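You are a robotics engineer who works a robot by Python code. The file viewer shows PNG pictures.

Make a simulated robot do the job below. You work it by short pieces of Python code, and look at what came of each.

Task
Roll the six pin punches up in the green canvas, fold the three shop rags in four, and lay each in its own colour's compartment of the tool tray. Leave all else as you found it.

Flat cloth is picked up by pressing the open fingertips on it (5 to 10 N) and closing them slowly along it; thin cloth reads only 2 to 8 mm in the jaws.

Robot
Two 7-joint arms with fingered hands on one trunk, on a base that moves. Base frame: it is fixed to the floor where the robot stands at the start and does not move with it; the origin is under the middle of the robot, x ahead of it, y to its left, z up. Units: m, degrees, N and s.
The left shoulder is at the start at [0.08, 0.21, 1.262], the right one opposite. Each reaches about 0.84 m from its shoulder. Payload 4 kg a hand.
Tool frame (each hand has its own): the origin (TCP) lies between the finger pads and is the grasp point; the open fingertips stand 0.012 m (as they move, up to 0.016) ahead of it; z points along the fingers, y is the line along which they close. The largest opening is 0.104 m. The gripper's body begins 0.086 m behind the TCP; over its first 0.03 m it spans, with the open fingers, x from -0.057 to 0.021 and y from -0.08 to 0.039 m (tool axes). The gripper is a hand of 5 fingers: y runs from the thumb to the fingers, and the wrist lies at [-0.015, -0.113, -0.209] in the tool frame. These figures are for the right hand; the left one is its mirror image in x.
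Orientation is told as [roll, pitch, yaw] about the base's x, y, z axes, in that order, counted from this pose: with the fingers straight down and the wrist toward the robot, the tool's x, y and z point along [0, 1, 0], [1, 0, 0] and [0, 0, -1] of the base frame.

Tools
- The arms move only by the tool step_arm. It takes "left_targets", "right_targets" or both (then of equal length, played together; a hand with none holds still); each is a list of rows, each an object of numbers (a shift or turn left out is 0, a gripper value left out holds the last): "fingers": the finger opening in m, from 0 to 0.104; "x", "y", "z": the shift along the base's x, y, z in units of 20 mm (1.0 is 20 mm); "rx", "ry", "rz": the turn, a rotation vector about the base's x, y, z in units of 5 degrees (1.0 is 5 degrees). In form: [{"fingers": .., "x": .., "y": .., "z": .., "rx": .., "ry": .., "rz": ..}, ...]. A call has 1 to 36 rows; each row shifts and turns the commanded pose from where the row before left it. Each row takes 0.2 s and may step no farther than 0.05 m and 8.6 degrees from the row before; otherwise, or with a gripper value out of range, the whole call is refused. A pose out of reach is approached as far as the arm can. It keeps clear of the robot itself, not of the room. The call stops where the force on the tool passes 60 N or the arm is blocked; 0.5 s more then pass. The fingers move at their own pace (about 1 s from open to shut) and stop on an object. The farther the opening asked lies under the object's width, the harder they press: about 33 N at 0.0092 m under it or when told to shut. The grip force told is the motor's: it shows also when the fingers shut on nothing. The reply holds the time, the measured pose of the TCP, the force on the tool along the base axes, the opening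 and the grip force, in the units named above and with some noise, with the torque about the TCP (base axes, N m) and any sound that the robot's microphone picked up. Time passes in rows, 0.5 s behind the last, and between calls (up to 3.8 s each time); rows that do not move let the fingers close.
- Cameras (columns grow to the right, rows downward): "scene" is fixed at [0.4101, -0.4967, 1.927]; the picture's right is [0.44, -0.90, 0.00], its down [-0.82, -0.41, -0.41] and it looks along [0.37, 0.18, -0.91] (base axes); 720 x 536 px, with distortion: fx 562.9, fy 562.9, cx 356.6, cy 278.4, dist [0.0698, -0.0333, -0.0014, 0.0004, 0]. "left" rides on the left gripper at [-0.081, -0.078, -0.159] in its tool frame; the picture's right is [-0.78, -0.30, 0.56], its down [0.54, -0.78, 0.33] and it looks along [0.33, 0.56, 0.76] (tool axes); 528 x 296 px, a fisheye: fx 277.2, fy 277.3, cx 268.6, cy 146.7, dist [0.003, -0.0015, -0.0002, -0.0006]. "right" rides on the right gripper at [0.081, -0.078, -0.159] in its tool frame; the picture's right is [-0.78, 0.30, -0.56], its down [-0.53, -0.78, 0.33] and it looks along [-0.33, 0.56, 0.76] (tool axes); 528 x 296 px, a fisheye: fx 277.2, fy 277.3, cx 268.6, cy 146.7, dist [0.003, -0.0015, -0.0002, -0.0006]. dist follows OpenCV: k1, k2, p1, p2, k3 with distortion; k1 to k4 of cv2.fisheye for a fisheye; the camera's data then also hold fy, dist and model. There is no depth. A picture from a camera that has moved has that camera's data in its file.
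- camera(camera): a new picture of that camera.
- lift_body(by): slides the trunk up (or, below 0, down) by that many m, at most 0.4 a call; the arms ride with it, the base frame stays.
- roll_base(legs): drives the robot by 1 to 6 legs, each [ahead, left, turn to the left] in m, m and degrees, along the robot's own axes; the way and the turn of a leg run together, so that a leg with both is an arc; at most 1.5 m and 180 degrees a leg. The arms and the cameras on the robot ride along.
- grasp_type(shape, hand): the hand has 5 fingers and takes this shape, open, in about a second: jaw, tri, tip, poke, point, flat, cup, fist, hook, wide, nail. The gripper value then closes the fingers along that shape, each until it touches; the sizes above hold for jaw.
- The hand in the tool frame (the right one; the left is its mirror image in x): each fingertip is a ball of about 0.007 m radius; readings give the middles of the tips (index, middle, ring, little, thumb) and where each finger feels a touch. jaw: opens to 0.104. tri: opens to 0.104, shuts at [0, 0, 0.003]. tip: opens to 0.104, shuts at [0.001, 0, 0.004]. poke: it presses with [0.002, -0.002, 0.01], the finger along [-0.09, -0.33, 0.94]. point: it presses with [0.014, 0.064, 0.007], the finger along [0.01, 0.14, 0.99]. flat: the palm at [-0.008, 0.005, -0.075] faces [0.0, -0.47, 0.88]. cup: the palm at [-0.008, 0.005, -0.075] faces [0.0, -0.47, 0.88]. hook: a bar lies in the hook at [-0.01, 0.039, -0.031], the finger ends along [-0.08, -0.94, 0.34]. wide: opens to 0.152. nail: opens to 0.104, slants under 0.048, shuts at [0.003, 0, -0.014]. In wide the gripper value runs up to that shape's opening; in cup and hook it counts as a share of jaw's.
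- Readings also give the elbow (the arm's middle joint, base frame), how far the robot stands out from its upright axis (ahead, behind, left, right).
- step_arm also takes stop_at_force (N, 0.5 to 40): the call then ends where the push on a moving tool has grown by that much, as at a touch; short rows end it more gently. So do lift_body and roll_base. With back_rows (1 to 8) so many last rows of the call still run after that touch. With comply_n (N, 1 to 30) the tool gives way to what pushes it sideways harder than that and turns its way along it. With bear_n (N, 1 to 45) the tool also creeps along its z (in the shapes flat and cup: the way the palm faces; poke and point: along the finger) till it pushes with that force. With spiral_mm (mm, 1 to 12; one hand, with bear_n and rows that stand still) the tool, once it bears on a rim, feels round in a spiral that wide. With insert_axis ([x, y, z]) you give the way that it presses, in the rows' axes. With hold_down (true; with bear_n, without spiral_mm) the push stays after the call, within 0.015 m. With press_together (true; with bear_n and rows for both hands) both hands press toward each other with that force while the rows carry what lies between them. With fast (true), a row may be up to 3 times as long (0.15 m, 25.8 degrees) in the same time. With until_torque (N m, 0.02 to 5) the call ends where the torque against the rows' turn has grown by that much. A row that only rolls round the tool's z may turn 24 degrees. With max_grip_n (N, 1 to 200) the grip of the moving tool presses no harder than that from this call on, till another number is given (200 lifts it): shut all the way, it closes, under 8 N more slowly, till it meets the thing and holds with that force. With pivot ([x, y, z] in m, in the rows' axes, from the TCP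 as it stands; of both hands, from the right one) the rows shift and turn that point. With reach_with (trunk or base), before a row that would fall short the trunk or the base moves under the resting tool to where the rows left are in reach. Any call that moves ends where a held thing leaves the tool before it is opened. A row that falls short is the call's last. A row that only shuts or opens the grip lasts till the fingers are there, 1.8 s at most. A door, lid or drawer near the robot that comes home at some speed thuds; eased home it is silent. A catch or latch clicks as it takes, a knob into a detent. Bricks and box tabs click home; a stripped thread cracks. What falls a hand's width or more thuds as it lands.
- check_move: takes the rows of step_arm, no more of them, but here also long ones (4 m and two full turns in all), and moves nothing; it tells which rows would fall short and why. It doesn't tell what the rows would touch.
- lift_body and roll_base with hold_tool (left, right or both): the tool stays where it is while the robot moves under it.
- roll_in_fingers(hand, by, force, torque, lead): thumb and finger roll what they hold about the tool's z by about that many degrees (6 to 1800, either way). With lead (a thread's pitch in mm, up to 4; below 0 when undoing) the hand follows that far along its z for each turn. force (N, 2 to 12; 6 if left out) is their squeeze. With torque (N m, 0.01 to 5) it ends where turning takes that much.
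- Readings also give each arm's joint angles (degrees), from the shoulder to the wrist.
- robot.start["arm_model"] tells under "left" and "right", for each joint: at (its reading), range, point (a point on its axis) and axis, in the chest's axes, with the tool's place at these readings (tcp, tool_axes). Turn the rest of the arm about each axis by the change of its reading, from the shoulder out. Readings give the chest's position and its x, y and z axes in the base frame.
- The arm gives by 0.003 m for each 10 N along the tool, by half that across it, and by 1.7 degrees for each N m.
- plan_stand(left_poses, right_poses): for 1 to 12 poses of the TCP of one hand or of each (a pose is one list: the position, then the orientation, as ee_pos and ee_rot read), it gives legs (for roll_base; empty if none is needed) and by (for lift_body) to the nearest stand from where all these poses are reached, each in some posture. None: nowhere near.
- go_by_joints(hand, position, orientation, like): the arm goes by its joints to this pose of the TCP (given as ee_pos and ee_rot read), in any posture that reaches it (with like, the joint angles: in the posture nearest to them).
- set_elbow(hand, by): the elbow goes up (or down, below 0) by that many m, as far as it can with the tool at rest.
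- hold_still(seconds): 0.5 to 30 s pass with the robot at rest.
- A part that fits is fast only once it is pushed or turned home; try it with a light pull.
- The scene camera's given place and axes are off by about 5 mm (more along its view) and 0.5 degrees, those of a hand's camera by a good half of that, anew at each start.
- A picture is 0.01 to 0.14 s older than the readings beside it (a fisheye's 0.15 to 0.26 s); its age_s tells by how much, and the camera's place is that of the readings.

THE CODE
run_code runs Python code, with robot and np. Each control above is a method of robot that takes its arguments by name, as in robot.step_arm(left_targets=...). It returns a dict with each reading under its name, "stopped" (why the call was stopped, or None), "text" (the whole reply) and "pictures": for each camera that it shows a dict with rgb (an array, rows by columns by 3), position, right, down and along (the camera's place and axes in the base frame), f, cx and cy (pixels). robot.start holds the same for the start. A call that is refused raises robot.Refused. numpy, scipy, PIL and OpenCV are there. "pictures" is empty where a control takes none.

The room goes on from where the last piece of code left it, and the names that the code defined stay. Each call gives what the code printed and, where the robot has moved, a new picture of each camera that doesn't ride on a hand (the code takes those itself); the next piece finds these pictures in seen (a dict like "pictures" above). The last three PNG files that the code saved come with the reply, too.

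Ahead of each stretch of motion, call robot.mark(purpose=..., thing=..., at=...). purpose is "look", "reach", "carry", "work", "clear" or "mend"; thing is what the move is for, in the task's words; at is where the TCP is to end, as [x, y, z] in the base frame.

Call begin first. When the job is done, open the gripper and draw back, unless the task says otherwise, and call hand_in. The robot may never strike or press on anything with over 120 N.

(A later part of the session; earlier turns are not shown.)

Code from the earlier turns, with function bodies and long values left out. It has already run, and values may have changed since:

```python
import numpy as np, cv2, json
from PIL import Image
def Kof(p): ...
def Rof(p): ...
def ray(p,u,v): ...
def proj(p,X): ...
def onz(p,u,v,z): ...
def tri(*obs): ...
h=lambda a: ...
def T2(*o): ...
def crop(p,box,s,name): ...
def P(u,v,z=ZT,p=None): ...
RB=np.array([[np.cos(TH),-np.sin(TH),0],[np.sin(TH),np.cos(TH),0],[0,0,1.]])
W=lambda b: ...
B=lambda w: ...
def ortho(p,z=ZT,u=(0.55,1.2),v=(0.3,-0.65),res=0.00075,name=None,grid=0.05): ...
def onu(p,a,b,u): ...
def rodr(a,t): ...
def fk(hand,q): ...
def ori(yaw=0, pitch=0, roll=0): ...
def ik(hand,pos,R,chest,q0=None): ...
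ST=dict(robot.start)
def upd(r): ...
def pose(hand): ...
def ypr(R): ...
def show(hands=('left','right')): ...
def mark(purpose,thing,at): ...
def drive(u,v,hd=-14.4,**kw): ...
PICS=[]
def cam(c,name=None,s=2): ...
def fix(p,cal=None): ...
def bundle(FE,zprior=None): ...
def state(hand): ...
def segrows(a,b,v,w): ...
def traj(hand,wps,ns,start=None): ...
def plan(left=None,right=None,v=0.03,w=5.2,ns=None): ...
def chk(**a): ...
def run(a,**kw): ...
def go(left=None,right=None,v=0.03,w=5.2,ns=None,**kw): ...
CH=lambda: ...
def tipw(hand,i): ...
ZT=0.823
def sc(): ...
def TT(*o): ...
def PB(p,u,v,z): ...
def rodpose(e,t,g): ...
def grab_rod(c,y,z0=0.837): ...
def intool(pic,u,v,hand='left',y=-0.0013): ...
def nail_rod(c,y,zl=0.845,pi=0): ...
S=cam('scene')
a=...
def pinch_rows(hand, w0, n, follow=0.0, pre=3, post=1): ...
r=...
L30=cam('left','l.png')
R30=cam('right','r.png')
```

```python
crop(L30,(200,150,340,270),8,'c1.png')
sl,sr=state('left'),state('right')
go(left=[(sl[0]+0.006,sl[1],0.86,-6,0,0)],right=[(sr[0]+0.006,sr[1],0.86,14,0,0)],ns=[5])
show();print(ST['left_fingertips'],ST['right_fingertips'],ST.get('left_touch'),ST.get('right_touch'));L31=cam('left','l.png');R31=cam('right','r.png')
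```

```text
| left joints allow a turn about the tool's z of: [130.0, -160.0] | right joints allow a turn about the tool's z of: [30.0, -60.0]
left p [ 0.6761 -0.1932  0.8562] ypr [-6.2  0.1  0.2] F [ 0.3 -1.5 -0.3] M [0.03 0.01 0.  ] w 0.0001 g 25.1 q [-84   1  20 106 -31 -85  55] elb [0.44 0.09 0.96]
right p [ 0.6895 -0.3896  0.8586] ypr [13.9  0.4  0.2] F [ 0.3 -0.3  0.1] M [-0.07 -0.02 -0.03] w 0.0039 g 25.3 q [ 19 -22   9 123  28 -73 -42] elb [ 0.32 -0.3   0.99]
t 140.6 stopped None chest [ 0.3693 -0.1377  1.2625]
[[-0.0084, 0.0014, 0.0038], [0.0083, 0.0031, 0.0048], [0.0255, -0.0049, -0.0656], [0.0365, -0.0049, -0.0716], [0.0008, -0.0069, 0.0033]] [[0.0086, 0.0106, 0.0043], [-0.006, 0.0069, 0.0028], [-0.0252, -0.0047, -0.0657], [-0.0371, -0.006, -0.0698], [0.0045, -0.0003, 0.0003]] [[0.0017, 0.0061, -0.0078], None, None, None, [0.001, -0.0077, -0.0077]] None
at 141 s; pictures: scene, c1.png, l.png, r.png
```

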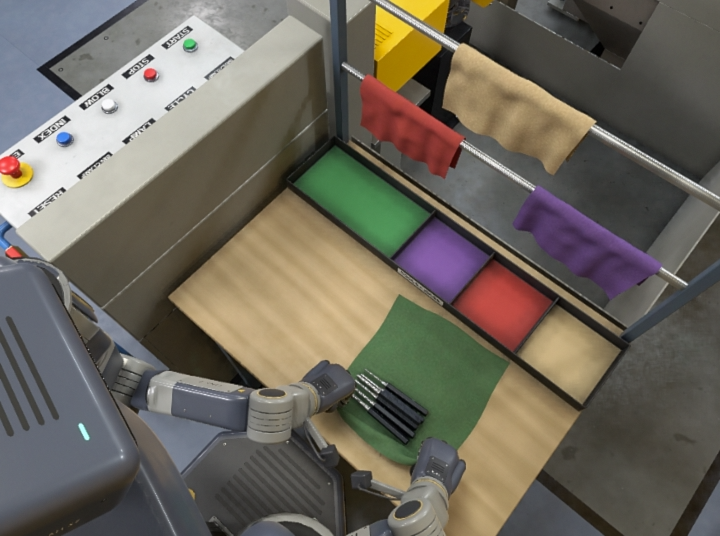

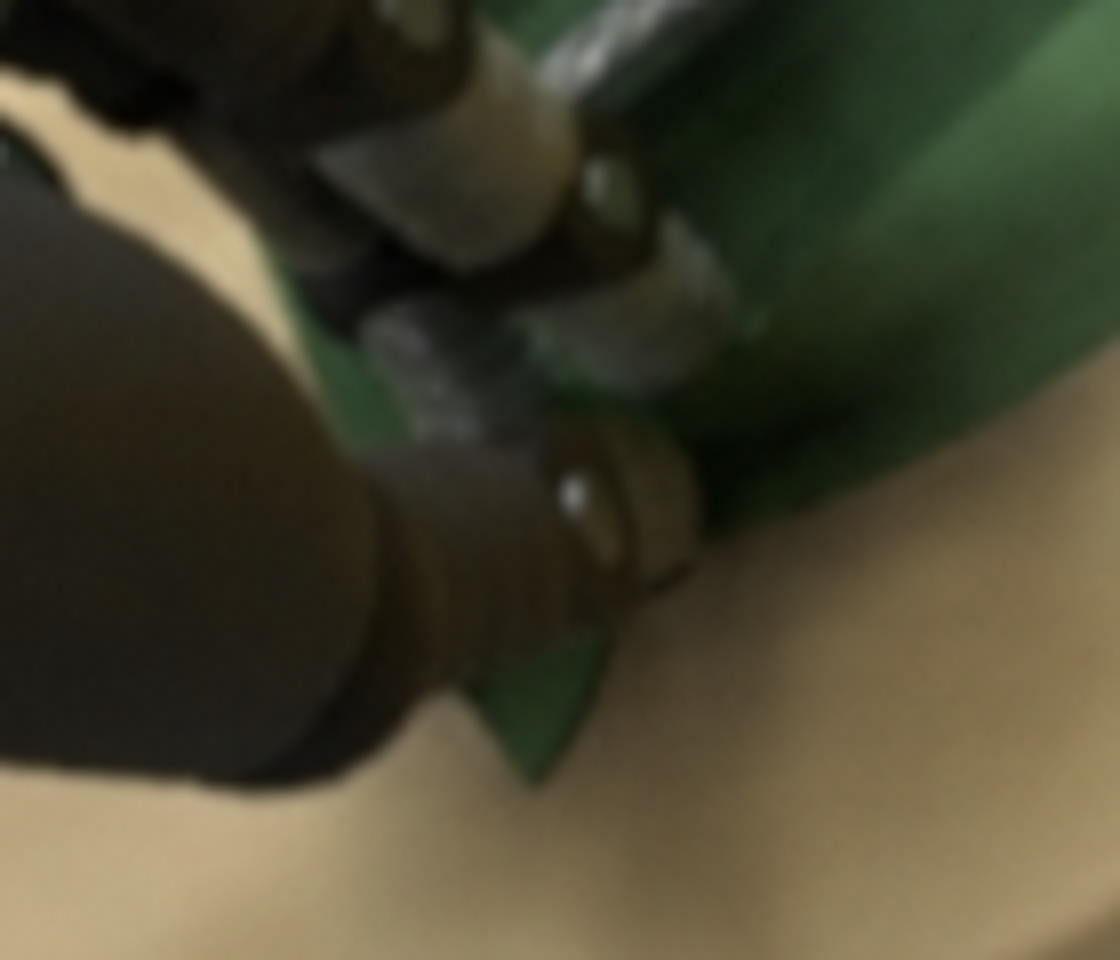

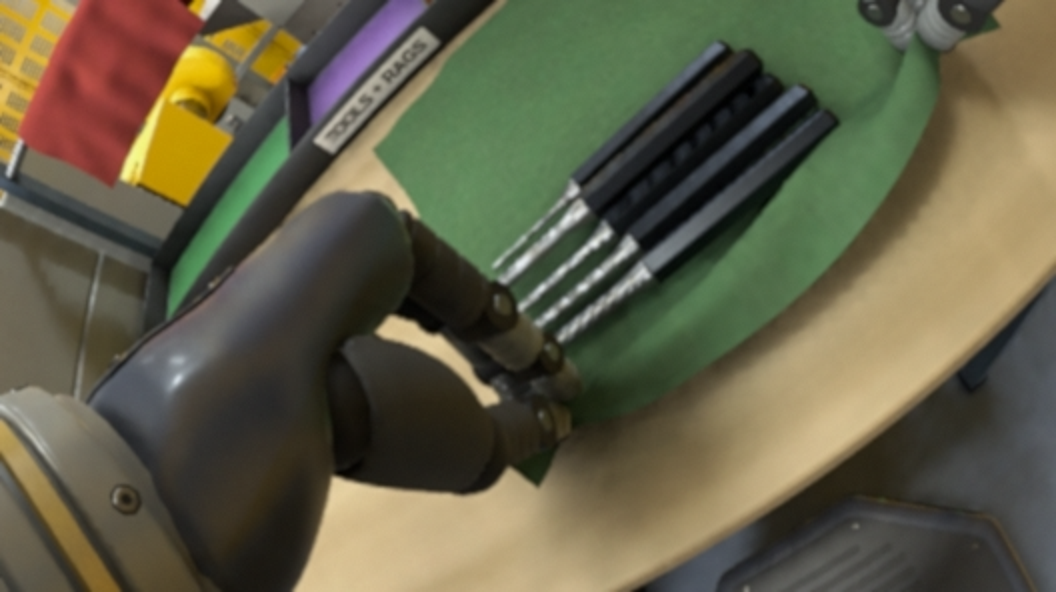

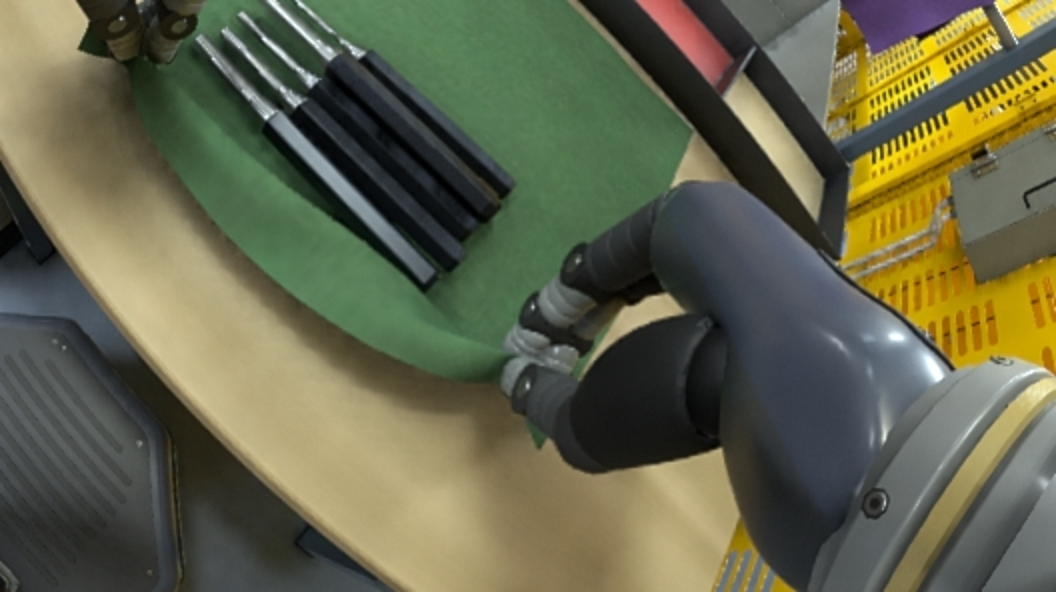

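```python
def upd(r):
    for k in ('left_touch','right_touch','left_mean force','right_mean force'): ST.pop(k,None)
    for k,v in r.items():
        if k not in ('pictures',): ST[k]=v
    return r
mark('work','green canvas',[0.755,-0.182,0.862])
a=plan(left=[(0.712,-0.186,0.865,-6,20,0),(0.748,-0.181,0.863,-6,40,0)],right=[(0.727,-0.391,0.867,14,20,0),(0.764,-0.391,0.863,14,40,0)],ns=[6,6]);r=chk(**a)
if r['text'].startswith('every'):
    run(a);show();L32=cam('left','l.png');R32=cam('right','r.png')
```

```text
12 rows: every row is in reach
left fingertips at the last pose, as now bent (base frame): [[0.674, -0.37, 0.859], [0.681, -0.354, 0.857], [0.724, -0.352, 0.917], [0.73, -0.341, 0.921], [0.672, -0.358, 0.866]]
right fingertips at the last pose, as now bent (base frame): [[0.646, -0.558, 0.852], [0.645, -0.575, 0.855], [0.68, -0.595, 0.916], [0.682, -0.607, 0.919], [0.641, -0.564, 0.862]]
  | left joints allow a turn about the tool's z of: [120.0, -80.0] | right joints allow a turn about the tool's z of: [110.0, -100.0]
left p [ 0.7466 -0.1823  0.8628] ypr [-6.  40.2  0. ] F [ 0.3 -5.4 -0.3] M [-0.01  0.01  0.05] w 0.0001 g 25.5 q [ -55   35   32   74  -17 -107   18] elb [ 0.53 -0.06  1.01]
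right p [ 0.7635 -0.3885  0.8639] ypr [14.2 40.3  0.4] F [-0.3  4.  -0.1] M [ 0.02 -0.   -0.02] w 0.0003 g 25.2 q [   8   22   -1   88    0 -113  -21] elb [ 0.54 -0.36  0.98]
t 144.2 stopped None chest [ 0.3704 -0.1385  1.2621]
at 144 s; pictures: scene, l.png, r.png
```

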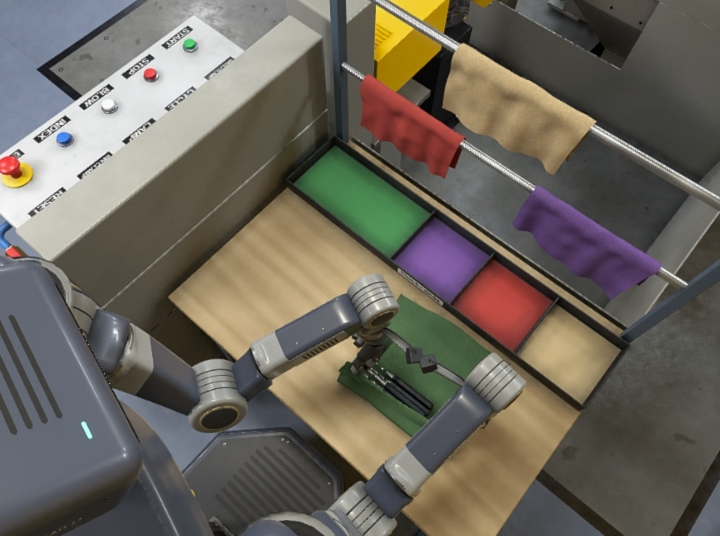

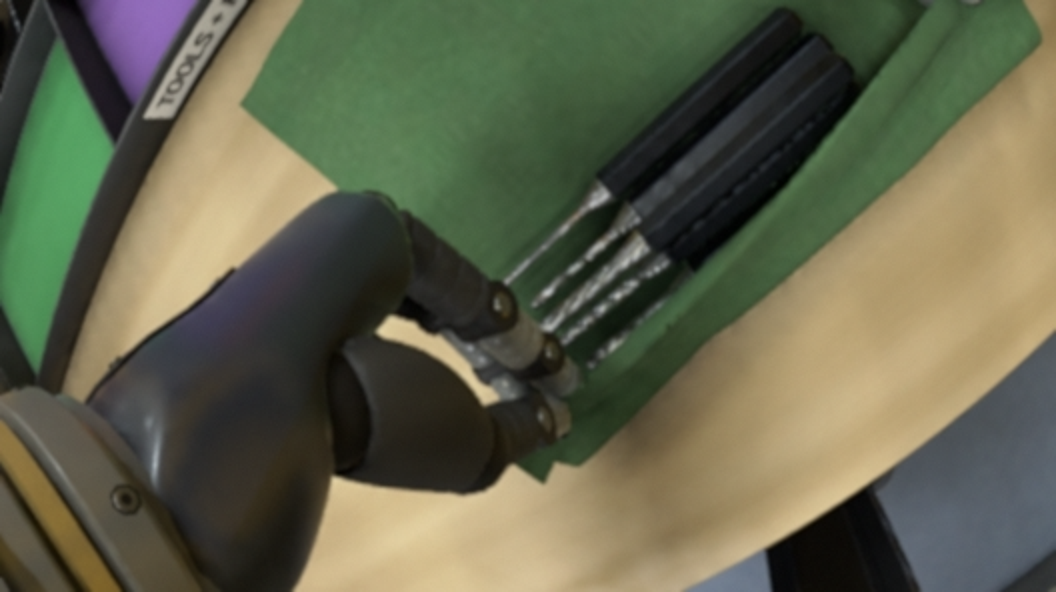

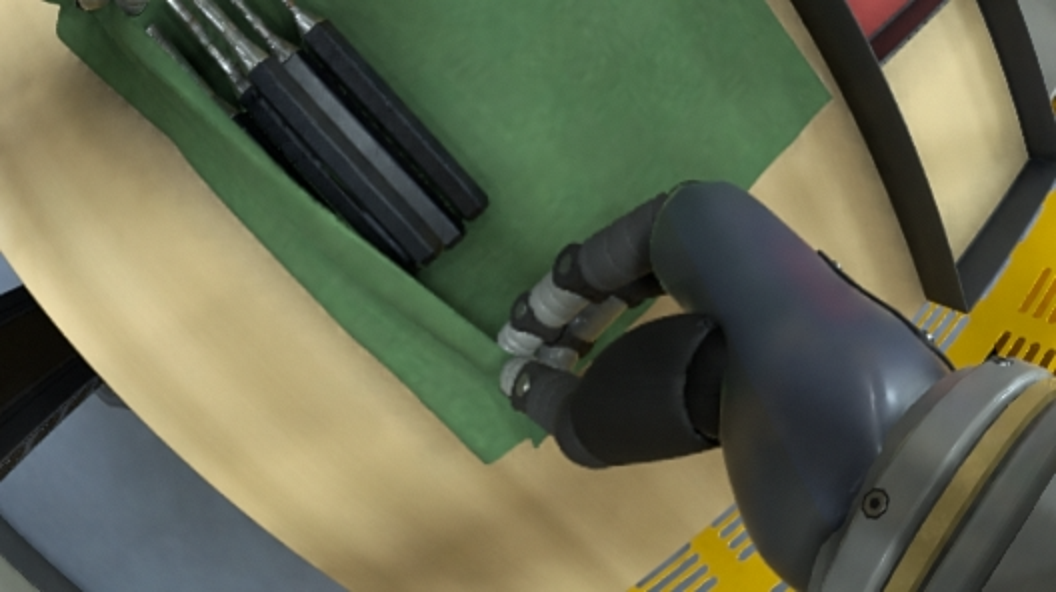

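```python
S32=sc()
print('bight R',TT((R32,485,462),(L32,1040,40)),'bight L',TT((R32,58,32),(L32,583,465)))
print('far rod end',TT((R32,481,208),(L32,790,14)),'shoulder',TT((R32,311,29),(L32,602,187)))
print('top rod end',TT((R32,452,236),(L32,820,40)))
print('kink',TT((R32,170,138),(L32,730,324)))
crop(R32,(10,0,310,250),4,'c1.png');crop(L32,(240,0,528,260),4,'c2.png');crop(S32,(320,320,480,460),7,'c3.png')
```

```text
bight R (array([ 0.7276, -0.4095,  0.8483]), [0.0005, 0.0005]) bight L (array([ 0.715 , -0.169 ,  0.8512]), [0.0007, 0.0007])
far rod end (array([ 0.7927, -0.3346,  0.8316]), [0.0002, 0.0002]) shoulder (array([ 0.7885, -0.2395,  0.8311]), [0.0011, 0.0011])
top rod end (array([ 0.7783, -0.334 ,  0.8399]), [0.0008, 0.0008])
kink (array([ 0.7366, -0.2496,  0.8851]), [0.0001, 0.0001])
at 144 s; pictures: c1.png, c2.png, c3.png
```

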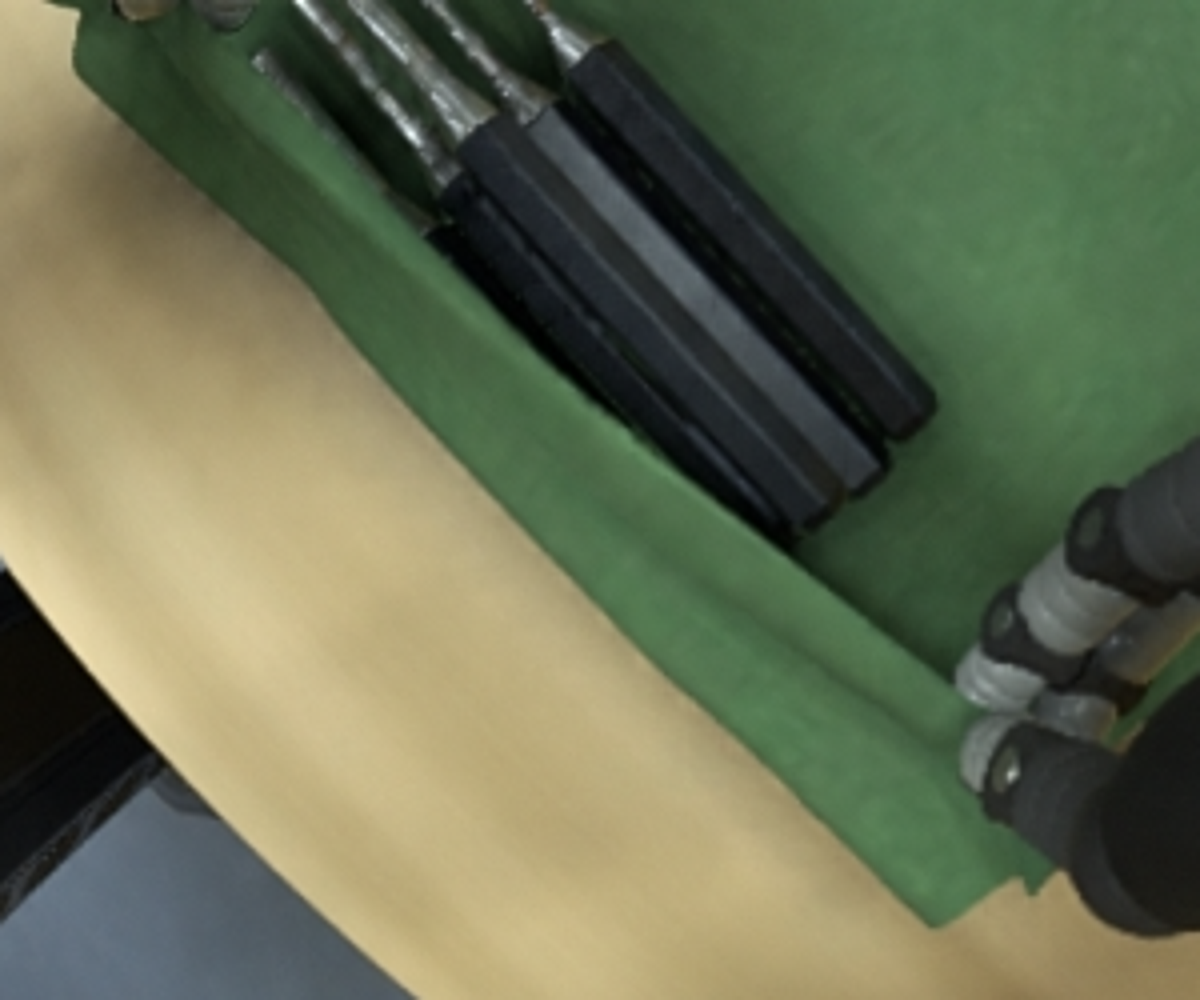

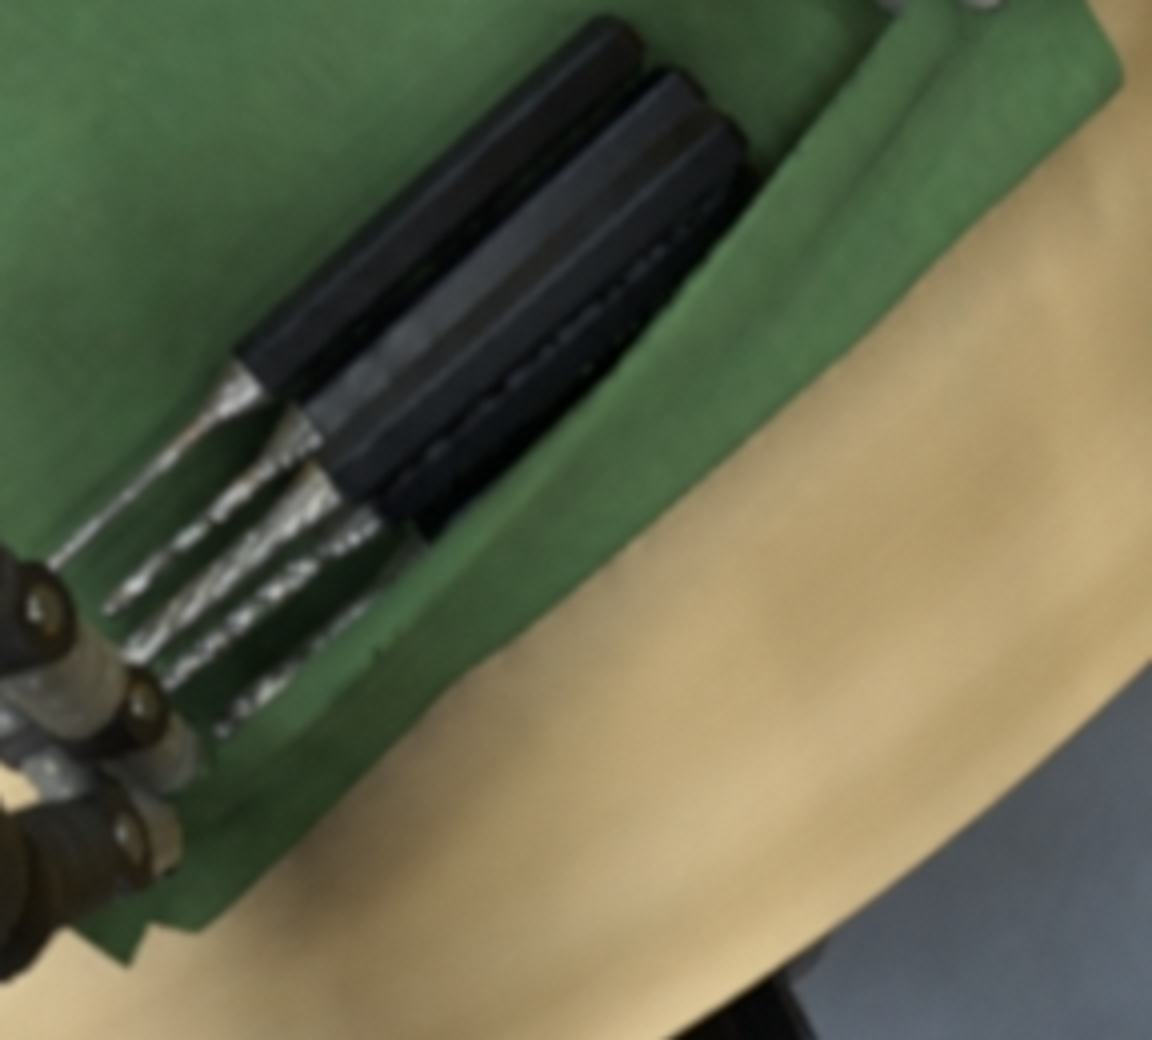

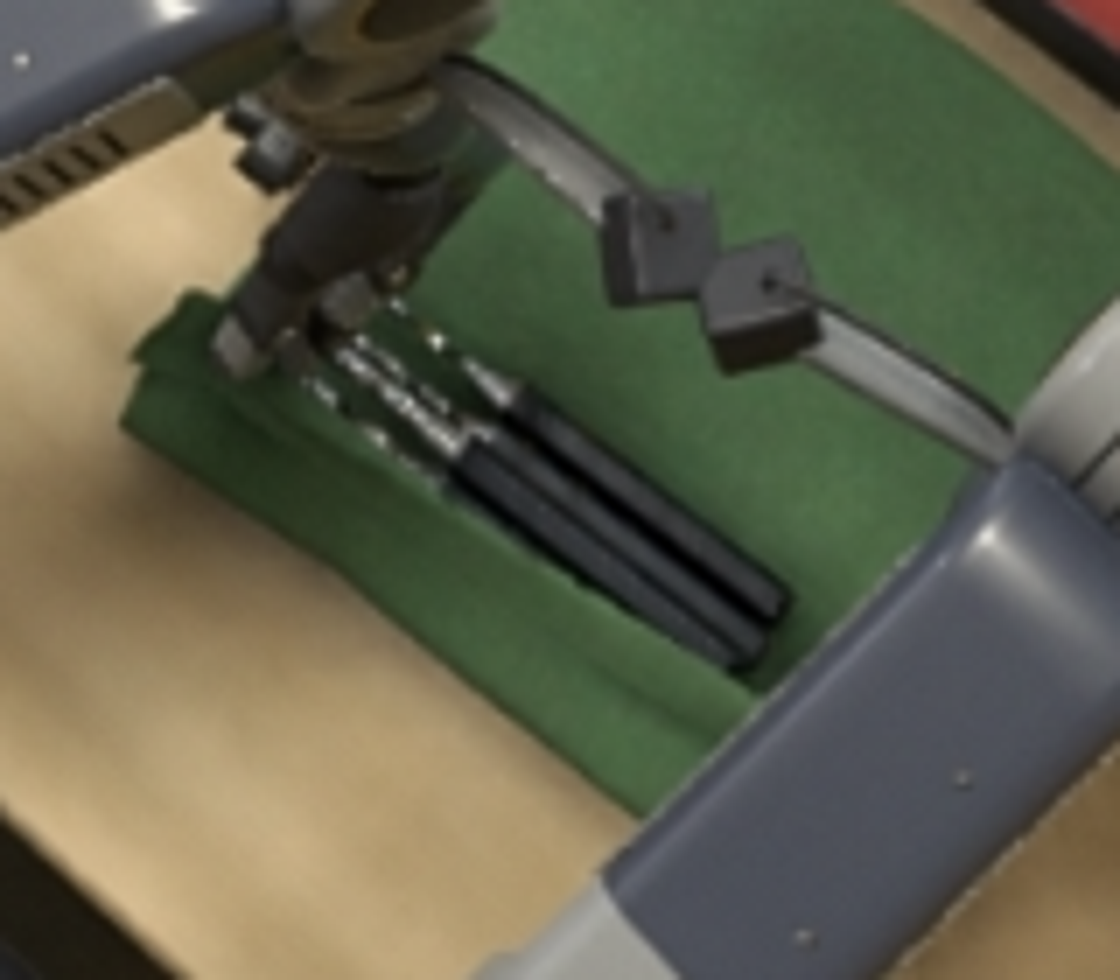

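```python
def camtool(pic,hand):
    # tool pose at the time of a picture (bench axes)
    Rc=np.array([[-0.78,-0.30,0.56],[0.54,-0.78,0.33],[0.33,0.56,0.76]]) if hand=='left' else np.array([[-0.78,0.30,-0.56],[-0.53,-0.78,0.33],[-0.33,0.56,0.76]])
    U,_,Vt=np.linalg.svd(Rc);Rc=U@Vt
    R=RB.T@Rof(pic).T@Rc; return B(pic['position'])-R@np.array([-0.081 if hand=='left' else 0.081,-0.078,-0.159]),R
for n,(X,e),pic,hd in [('L31',TT((L31,540,487),(R31,78,48)),L31,'left'),('R31',TT((R31,540,447),(L31,1000,27)),R31,'right'),('L30',TT((L30,536,497),(R30,71,34)),L30,'left')]:
    p,R=camtool(pic,hd);print(n,X,e,R.T@(X-p))
crop(R30,(20,0,330,240),4,'c1.png');crop(R31,(20,0,330,240),4,'c2.png')
im=R32['rgb'].astype(float);g=im[...,1];g=np.clip((g-50)*2.6,0,255).astype(np.uint8)
Image.fromarray(g).crop((10,0,310,250)).resize((1200,1000),Image.BICUBIC).save('c3.png')
```

```text
L31 [ 0.6557 -0.1694  0.84  ] [0.0005, 0.0005] [ 0.0221 -0.0223  0.0164]
R31 [ 0.6745 -0.4059  0.8569] [0.0003, 0.0003] [-0.0115 -0.0189  0.0008]
L30 [ 0.6466 -0.167   0.8195] [0.0008, 0.0008] [ 0.023  -0.0257  0.0131]
at 144 s; pictures: c1.png, c2.png, c3.png
```

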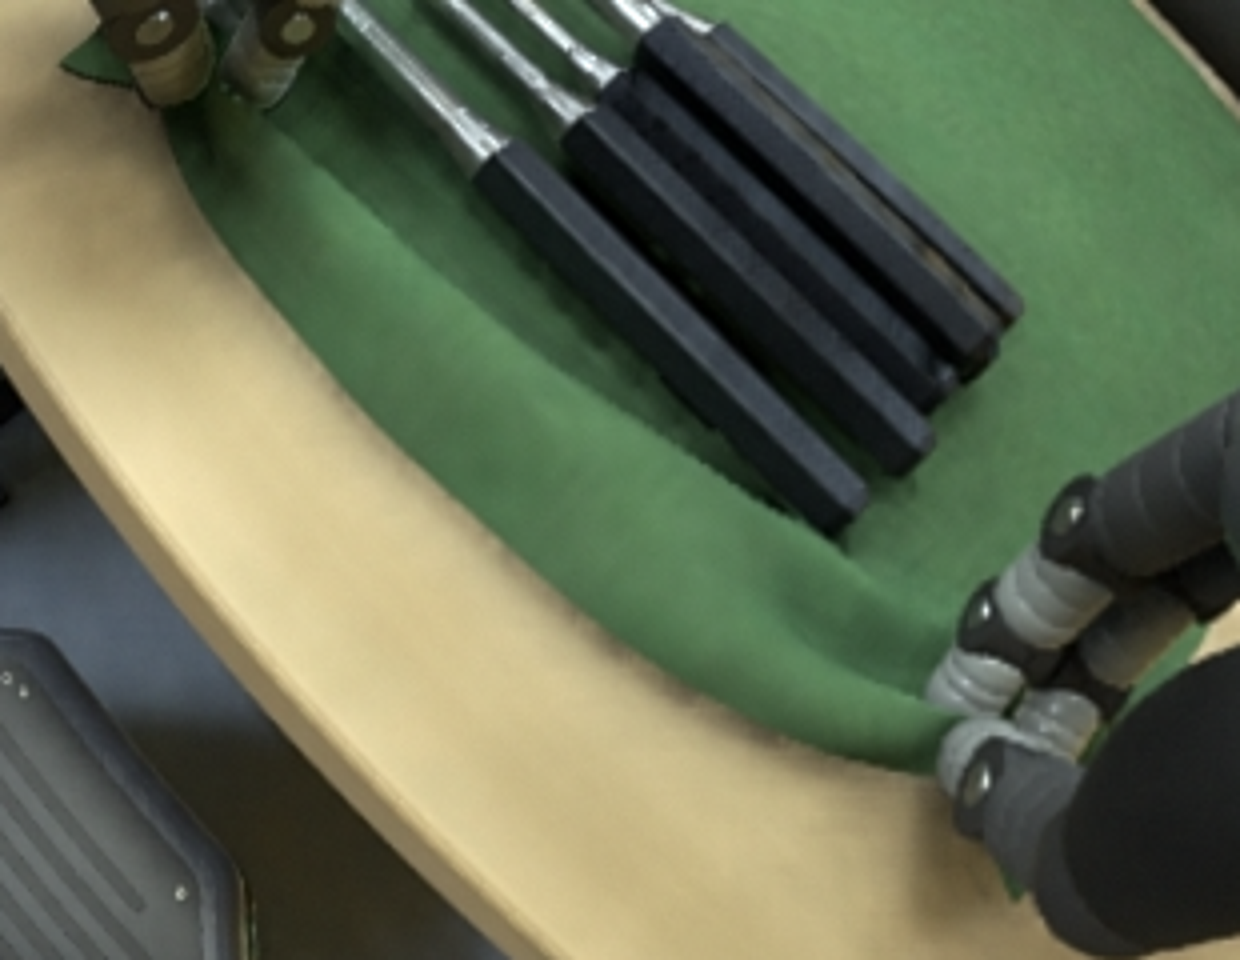

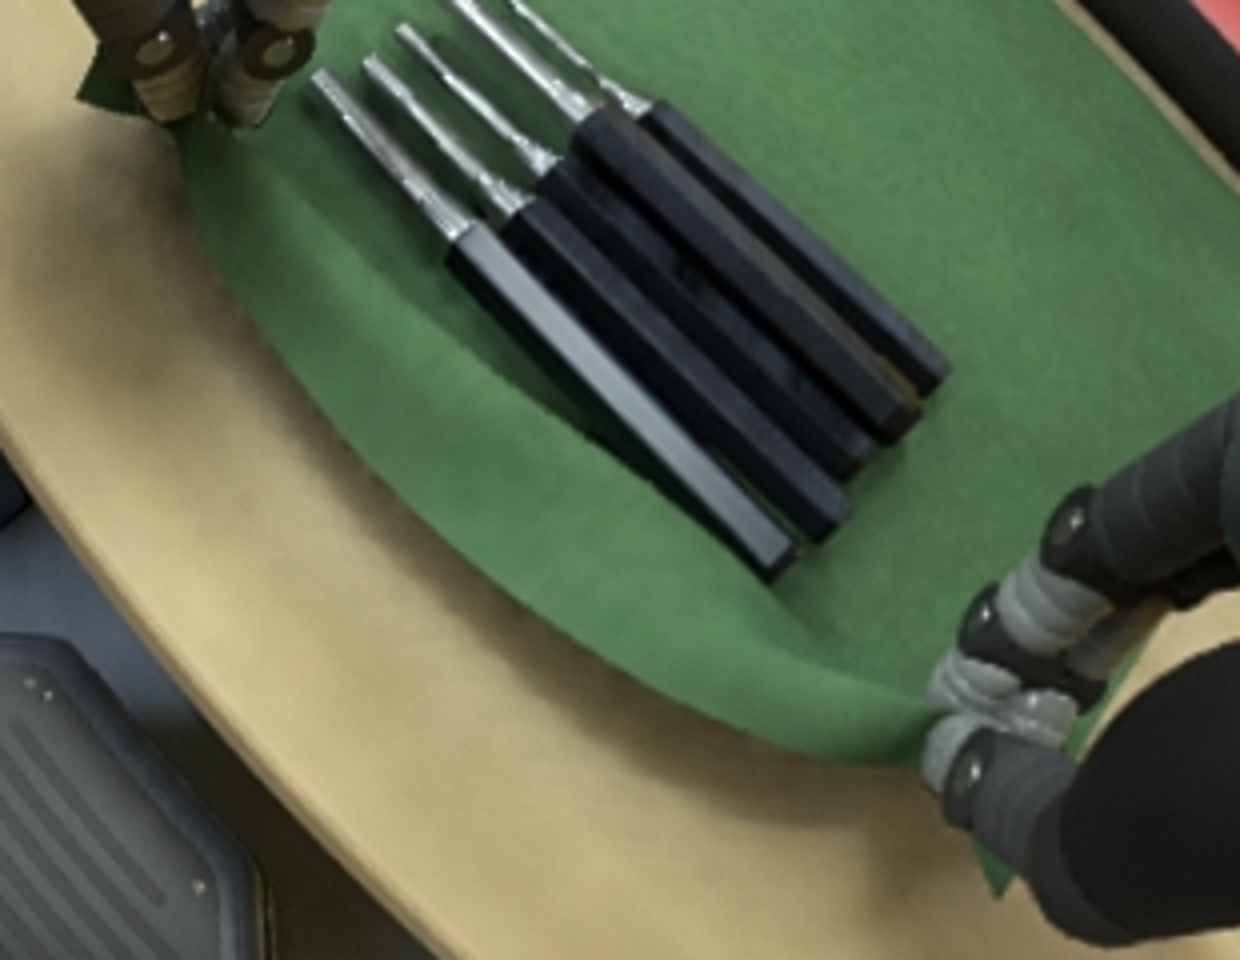

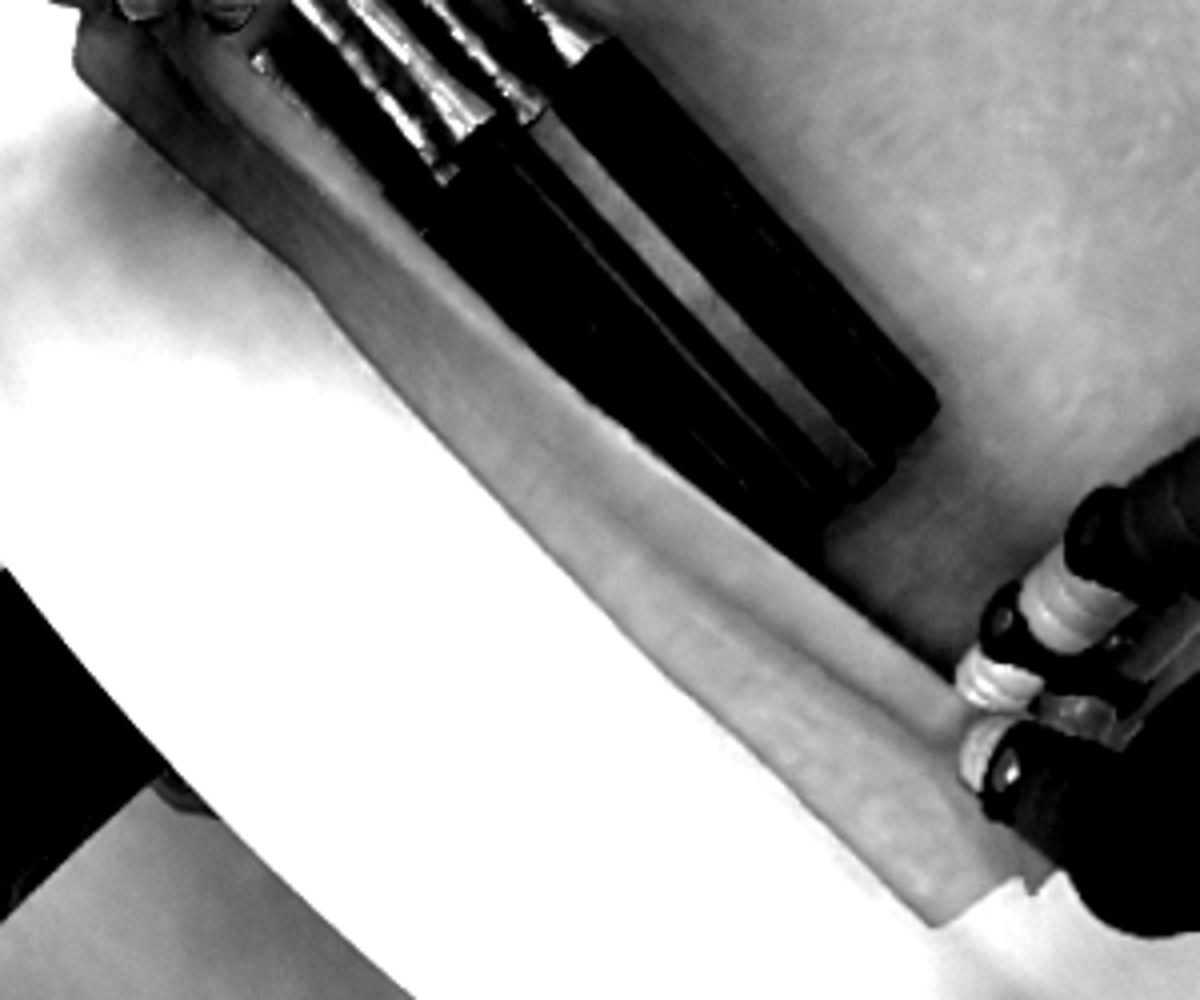

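```python
mark('work','green canvas',[0.79,-0.181,0.855])
a=plan(left=[(0.772,-0.182,0.864,2,44,0),(0.792,-0.181,0.857,7,47,0)],right=[(0.789,-0.385,0.865,6,44,0),(0.807,-0.383,0.857,1,47,0)],ns=[4,4]);r=chk(**a)
if r['text'].startswith('every'):
    run(a);show();L33=cam('left');R33=cam('right')
    crop(R33,(10,0,330,260),4,'c1.png');crop(L33,(220,0,528,280),4,'c2.png');crop(cam('scene'),(320,320,480,460),7,'c3.png')
```

```text
8 rows: every row is in reach
left fingertips at the last pose, as now bent (base frame): [[0.719, -0.38, 0.853], [0.722, -0.364, 0.851], [0.77, -0.353, 0.906], [0.775, -0.341, 0.91], [0.716, -0.371, 0.86]]
right fingertips at the last pose, as now bent (base frame): [[0.69, -0.565, 0.844], [0.686, -0.581, 0.848], [0.723, -0.609, 0.904], [0.722, -0.621, 0.908], [0.686, -0.57, 0.855]]
  | left joints allow a turn about the tool's z of: [100.0, -50.0] | right joints allow a turn about the tool's z of: [100.0, -80.0]
left p [ 0.7926 -0.1811  0.8568] ypr [ 7.3 47.   0.5] F [-0.8 -1.8  0.3] M [-0.   -0.02  0.06] w 0.0001 g 25.2 q [ -47   44   36   58  -21 -105   24] elb [ 0.57 -0.08  1.04]
right p [ 0.8066 -0.3856  0.8545] ypr [ 1.  46.8 -0.1] F [ 0.4  1.3 -0.1] M [ 0.03 -0.01  0.03] w 0.0002 g 25.3 q [   6   33    1   69   -2 -112   -9] elb [ 0.59 -0.36  1.  ]
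t 146.3 stopped None chest [ 0.3709 -0.1386  1.2618]
at 147 s; pictures: scene, c1.png, c2.png, c3.png
```

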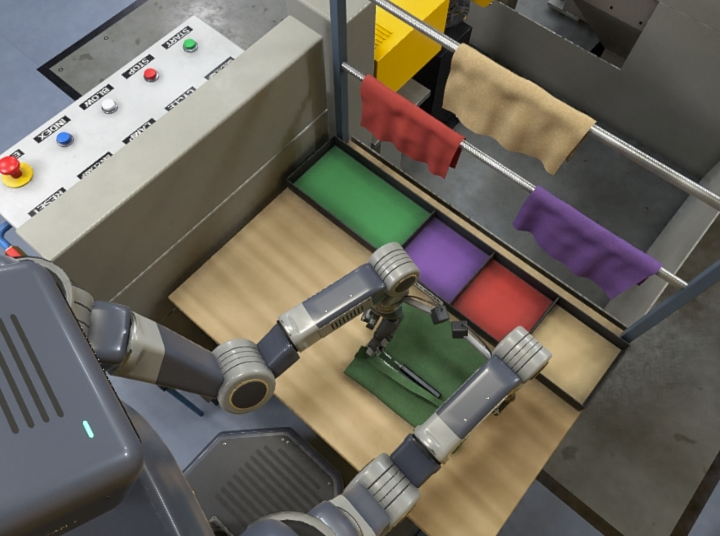

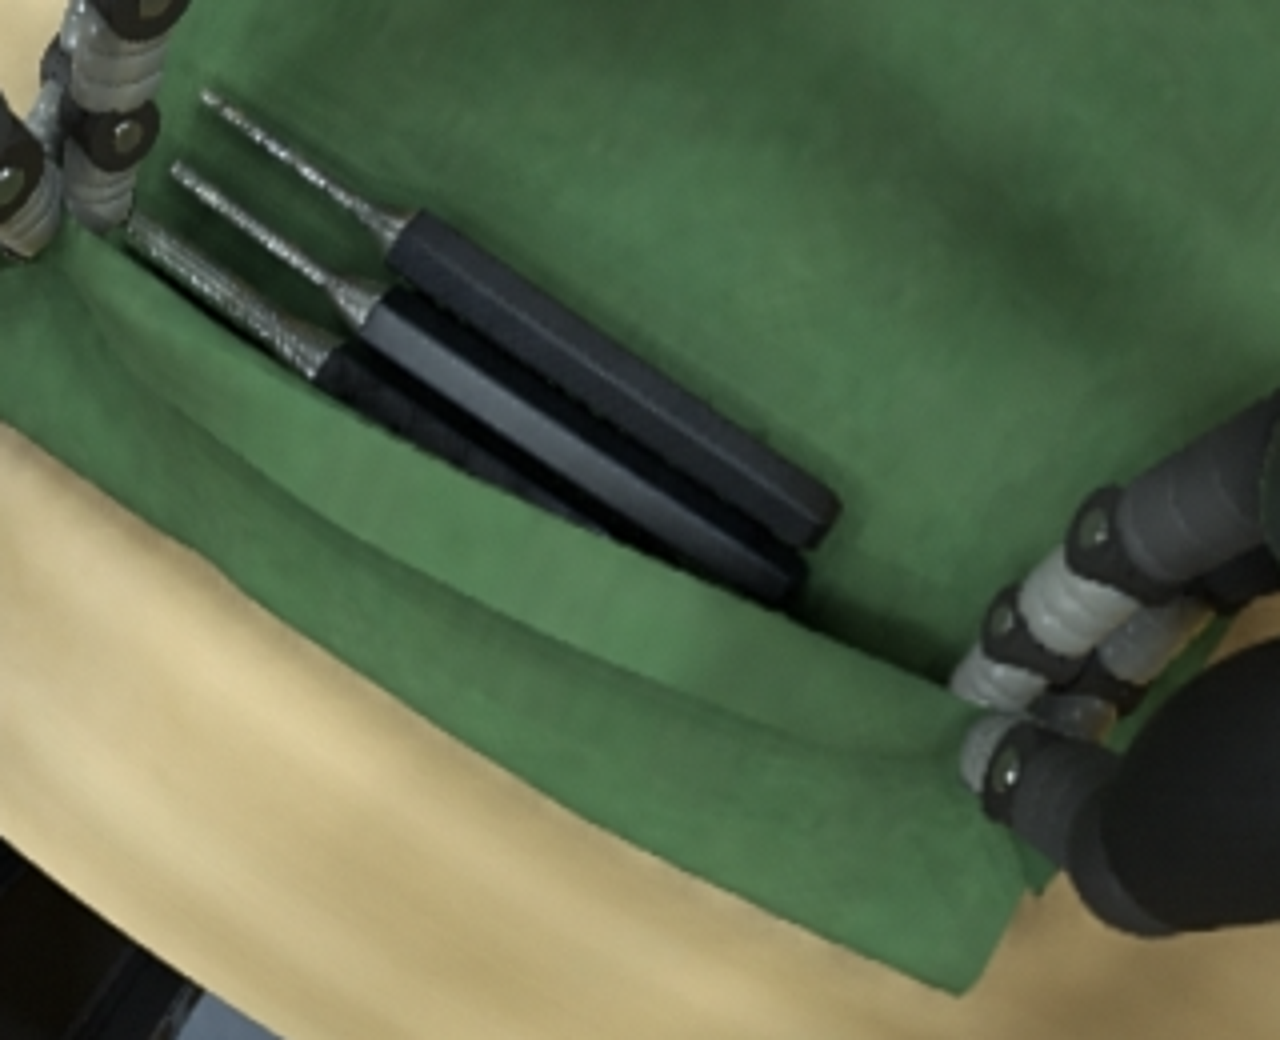

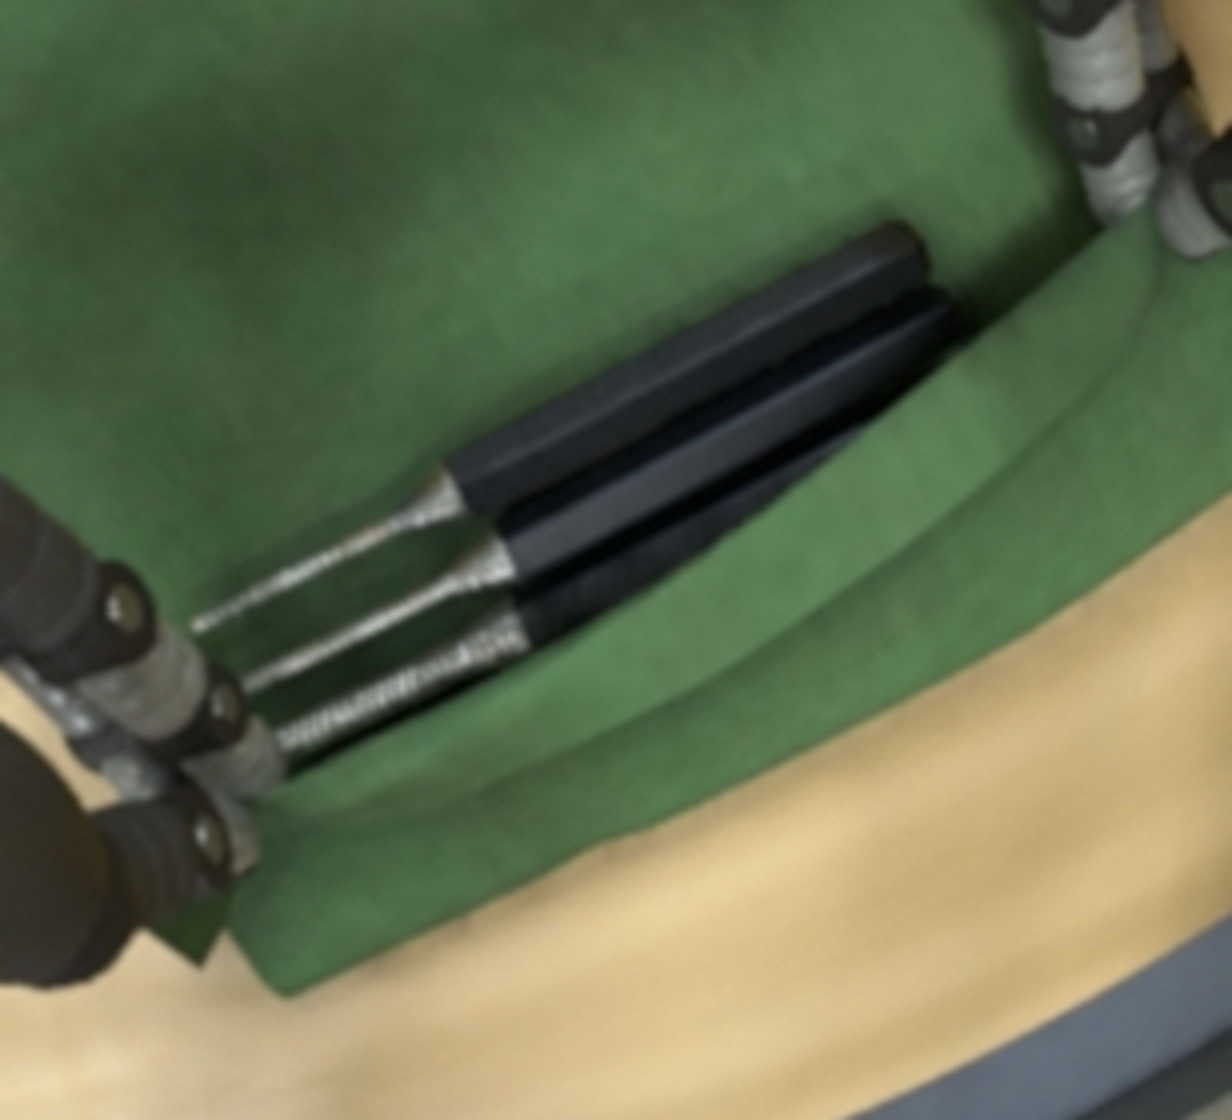

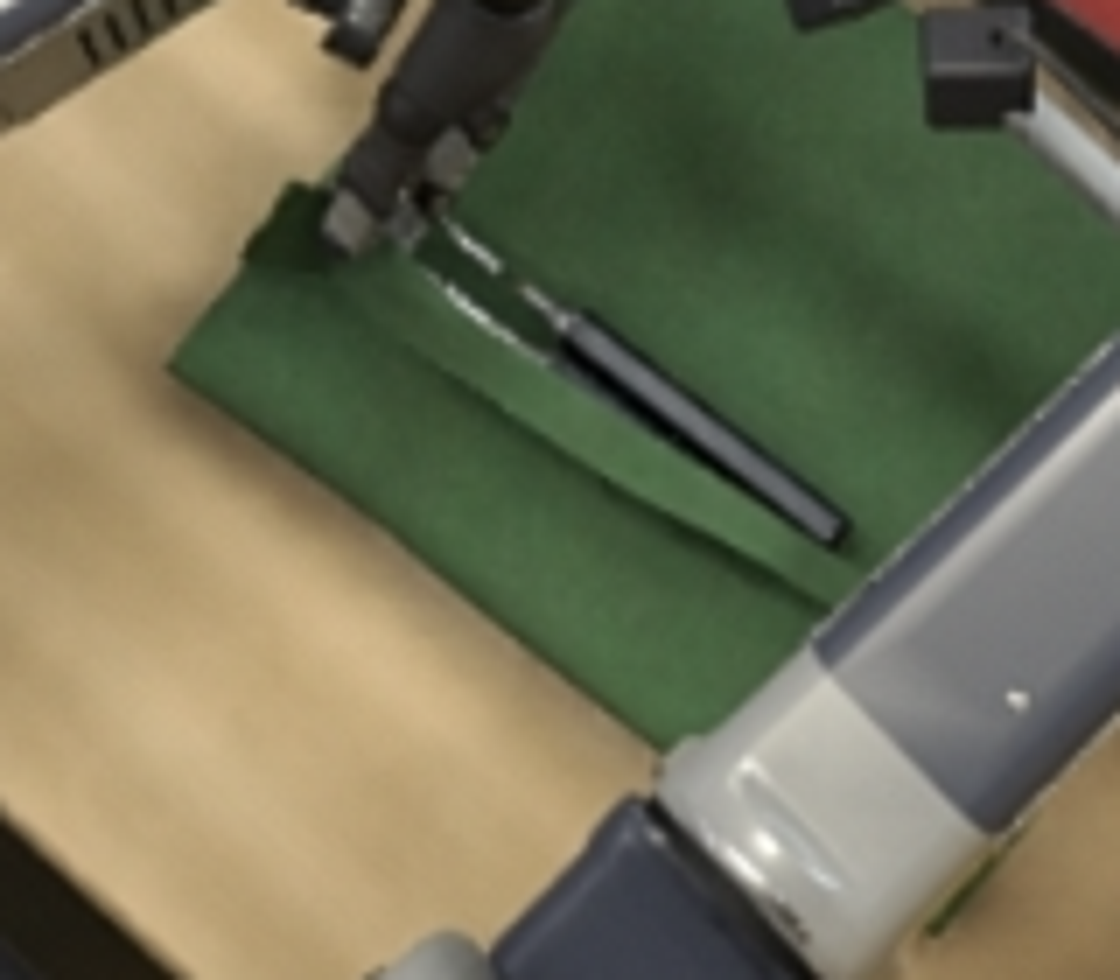

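```python
S33=PICS[-1]
def cr(box,s,u,v): return ((u/s+box[0])*2,(v/s+box[1])*2)
r=lambda u,v:(R33,*cr((10,0),4,u,v)); l=lambda u,v:(L33,*cr((220,0),4,u,v)); s_=lambda u,v:(S33,*cr((320,320),7,u,v))
print('far rod end',TT(r(825,520),l(905,245)),'shoulder',TT(r(405,235),l(452,488)),'tip',TT(r(205,95),l(192,627)))
print('2nd rod end',TT(r(790,585),l(945,305)),'shoulder',TT(r(375,310),l(507,555)))
print('3rd shoulder',TT(r(330,360),l(522,622)))
print('bight L',TT(l(290,997),s_(168,366)))
print('bight R',PB(*r(960,995),0.835),PB(*r(960,995),0.845))
Image.fromarray(np.hstack([R33['rgb'],L33['rgb']])).resize((1584,444),Image.BICUBIC).save('c1.png')
ortho(fix(S33),z=0.84,u=(0.66,1.0),v=(-0.1,-0.46),res=0.0004,name='o2.png',grid=0.02);
```

```text
far rod end (array([ 0.8171, -0.3344,  0.8253]), [0.0005, 0.0005]) shoulder (array([ 0.814 , -0.2371,  0.8225]), [0.0004, 0.0004]) tip (array([ 0.8103, -0.1768,  0.8144]), [0.0005, 0.0005])
2nd rod end (array([ 0.8047, -0.3357,  0.8303]), [0.0001, 0.0001]) shoulder (array([ 0.7997, -0.2408,  0.8265]), [0.0009, 0.0009])
3rd shoulder (array([ 0.7866, -0.2378,  0.827 ]), [0.0009, 0.0009])
bight L (array([ 0.7295, -0.1602,  0.834 ]), [0.0018, 0.0018])
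bight R [ 0.7478 -0.419   0.835 ] [ 0.7541 -0.4129  0.845 ]
at 147 s; pictures: c1.png, o2.png
```

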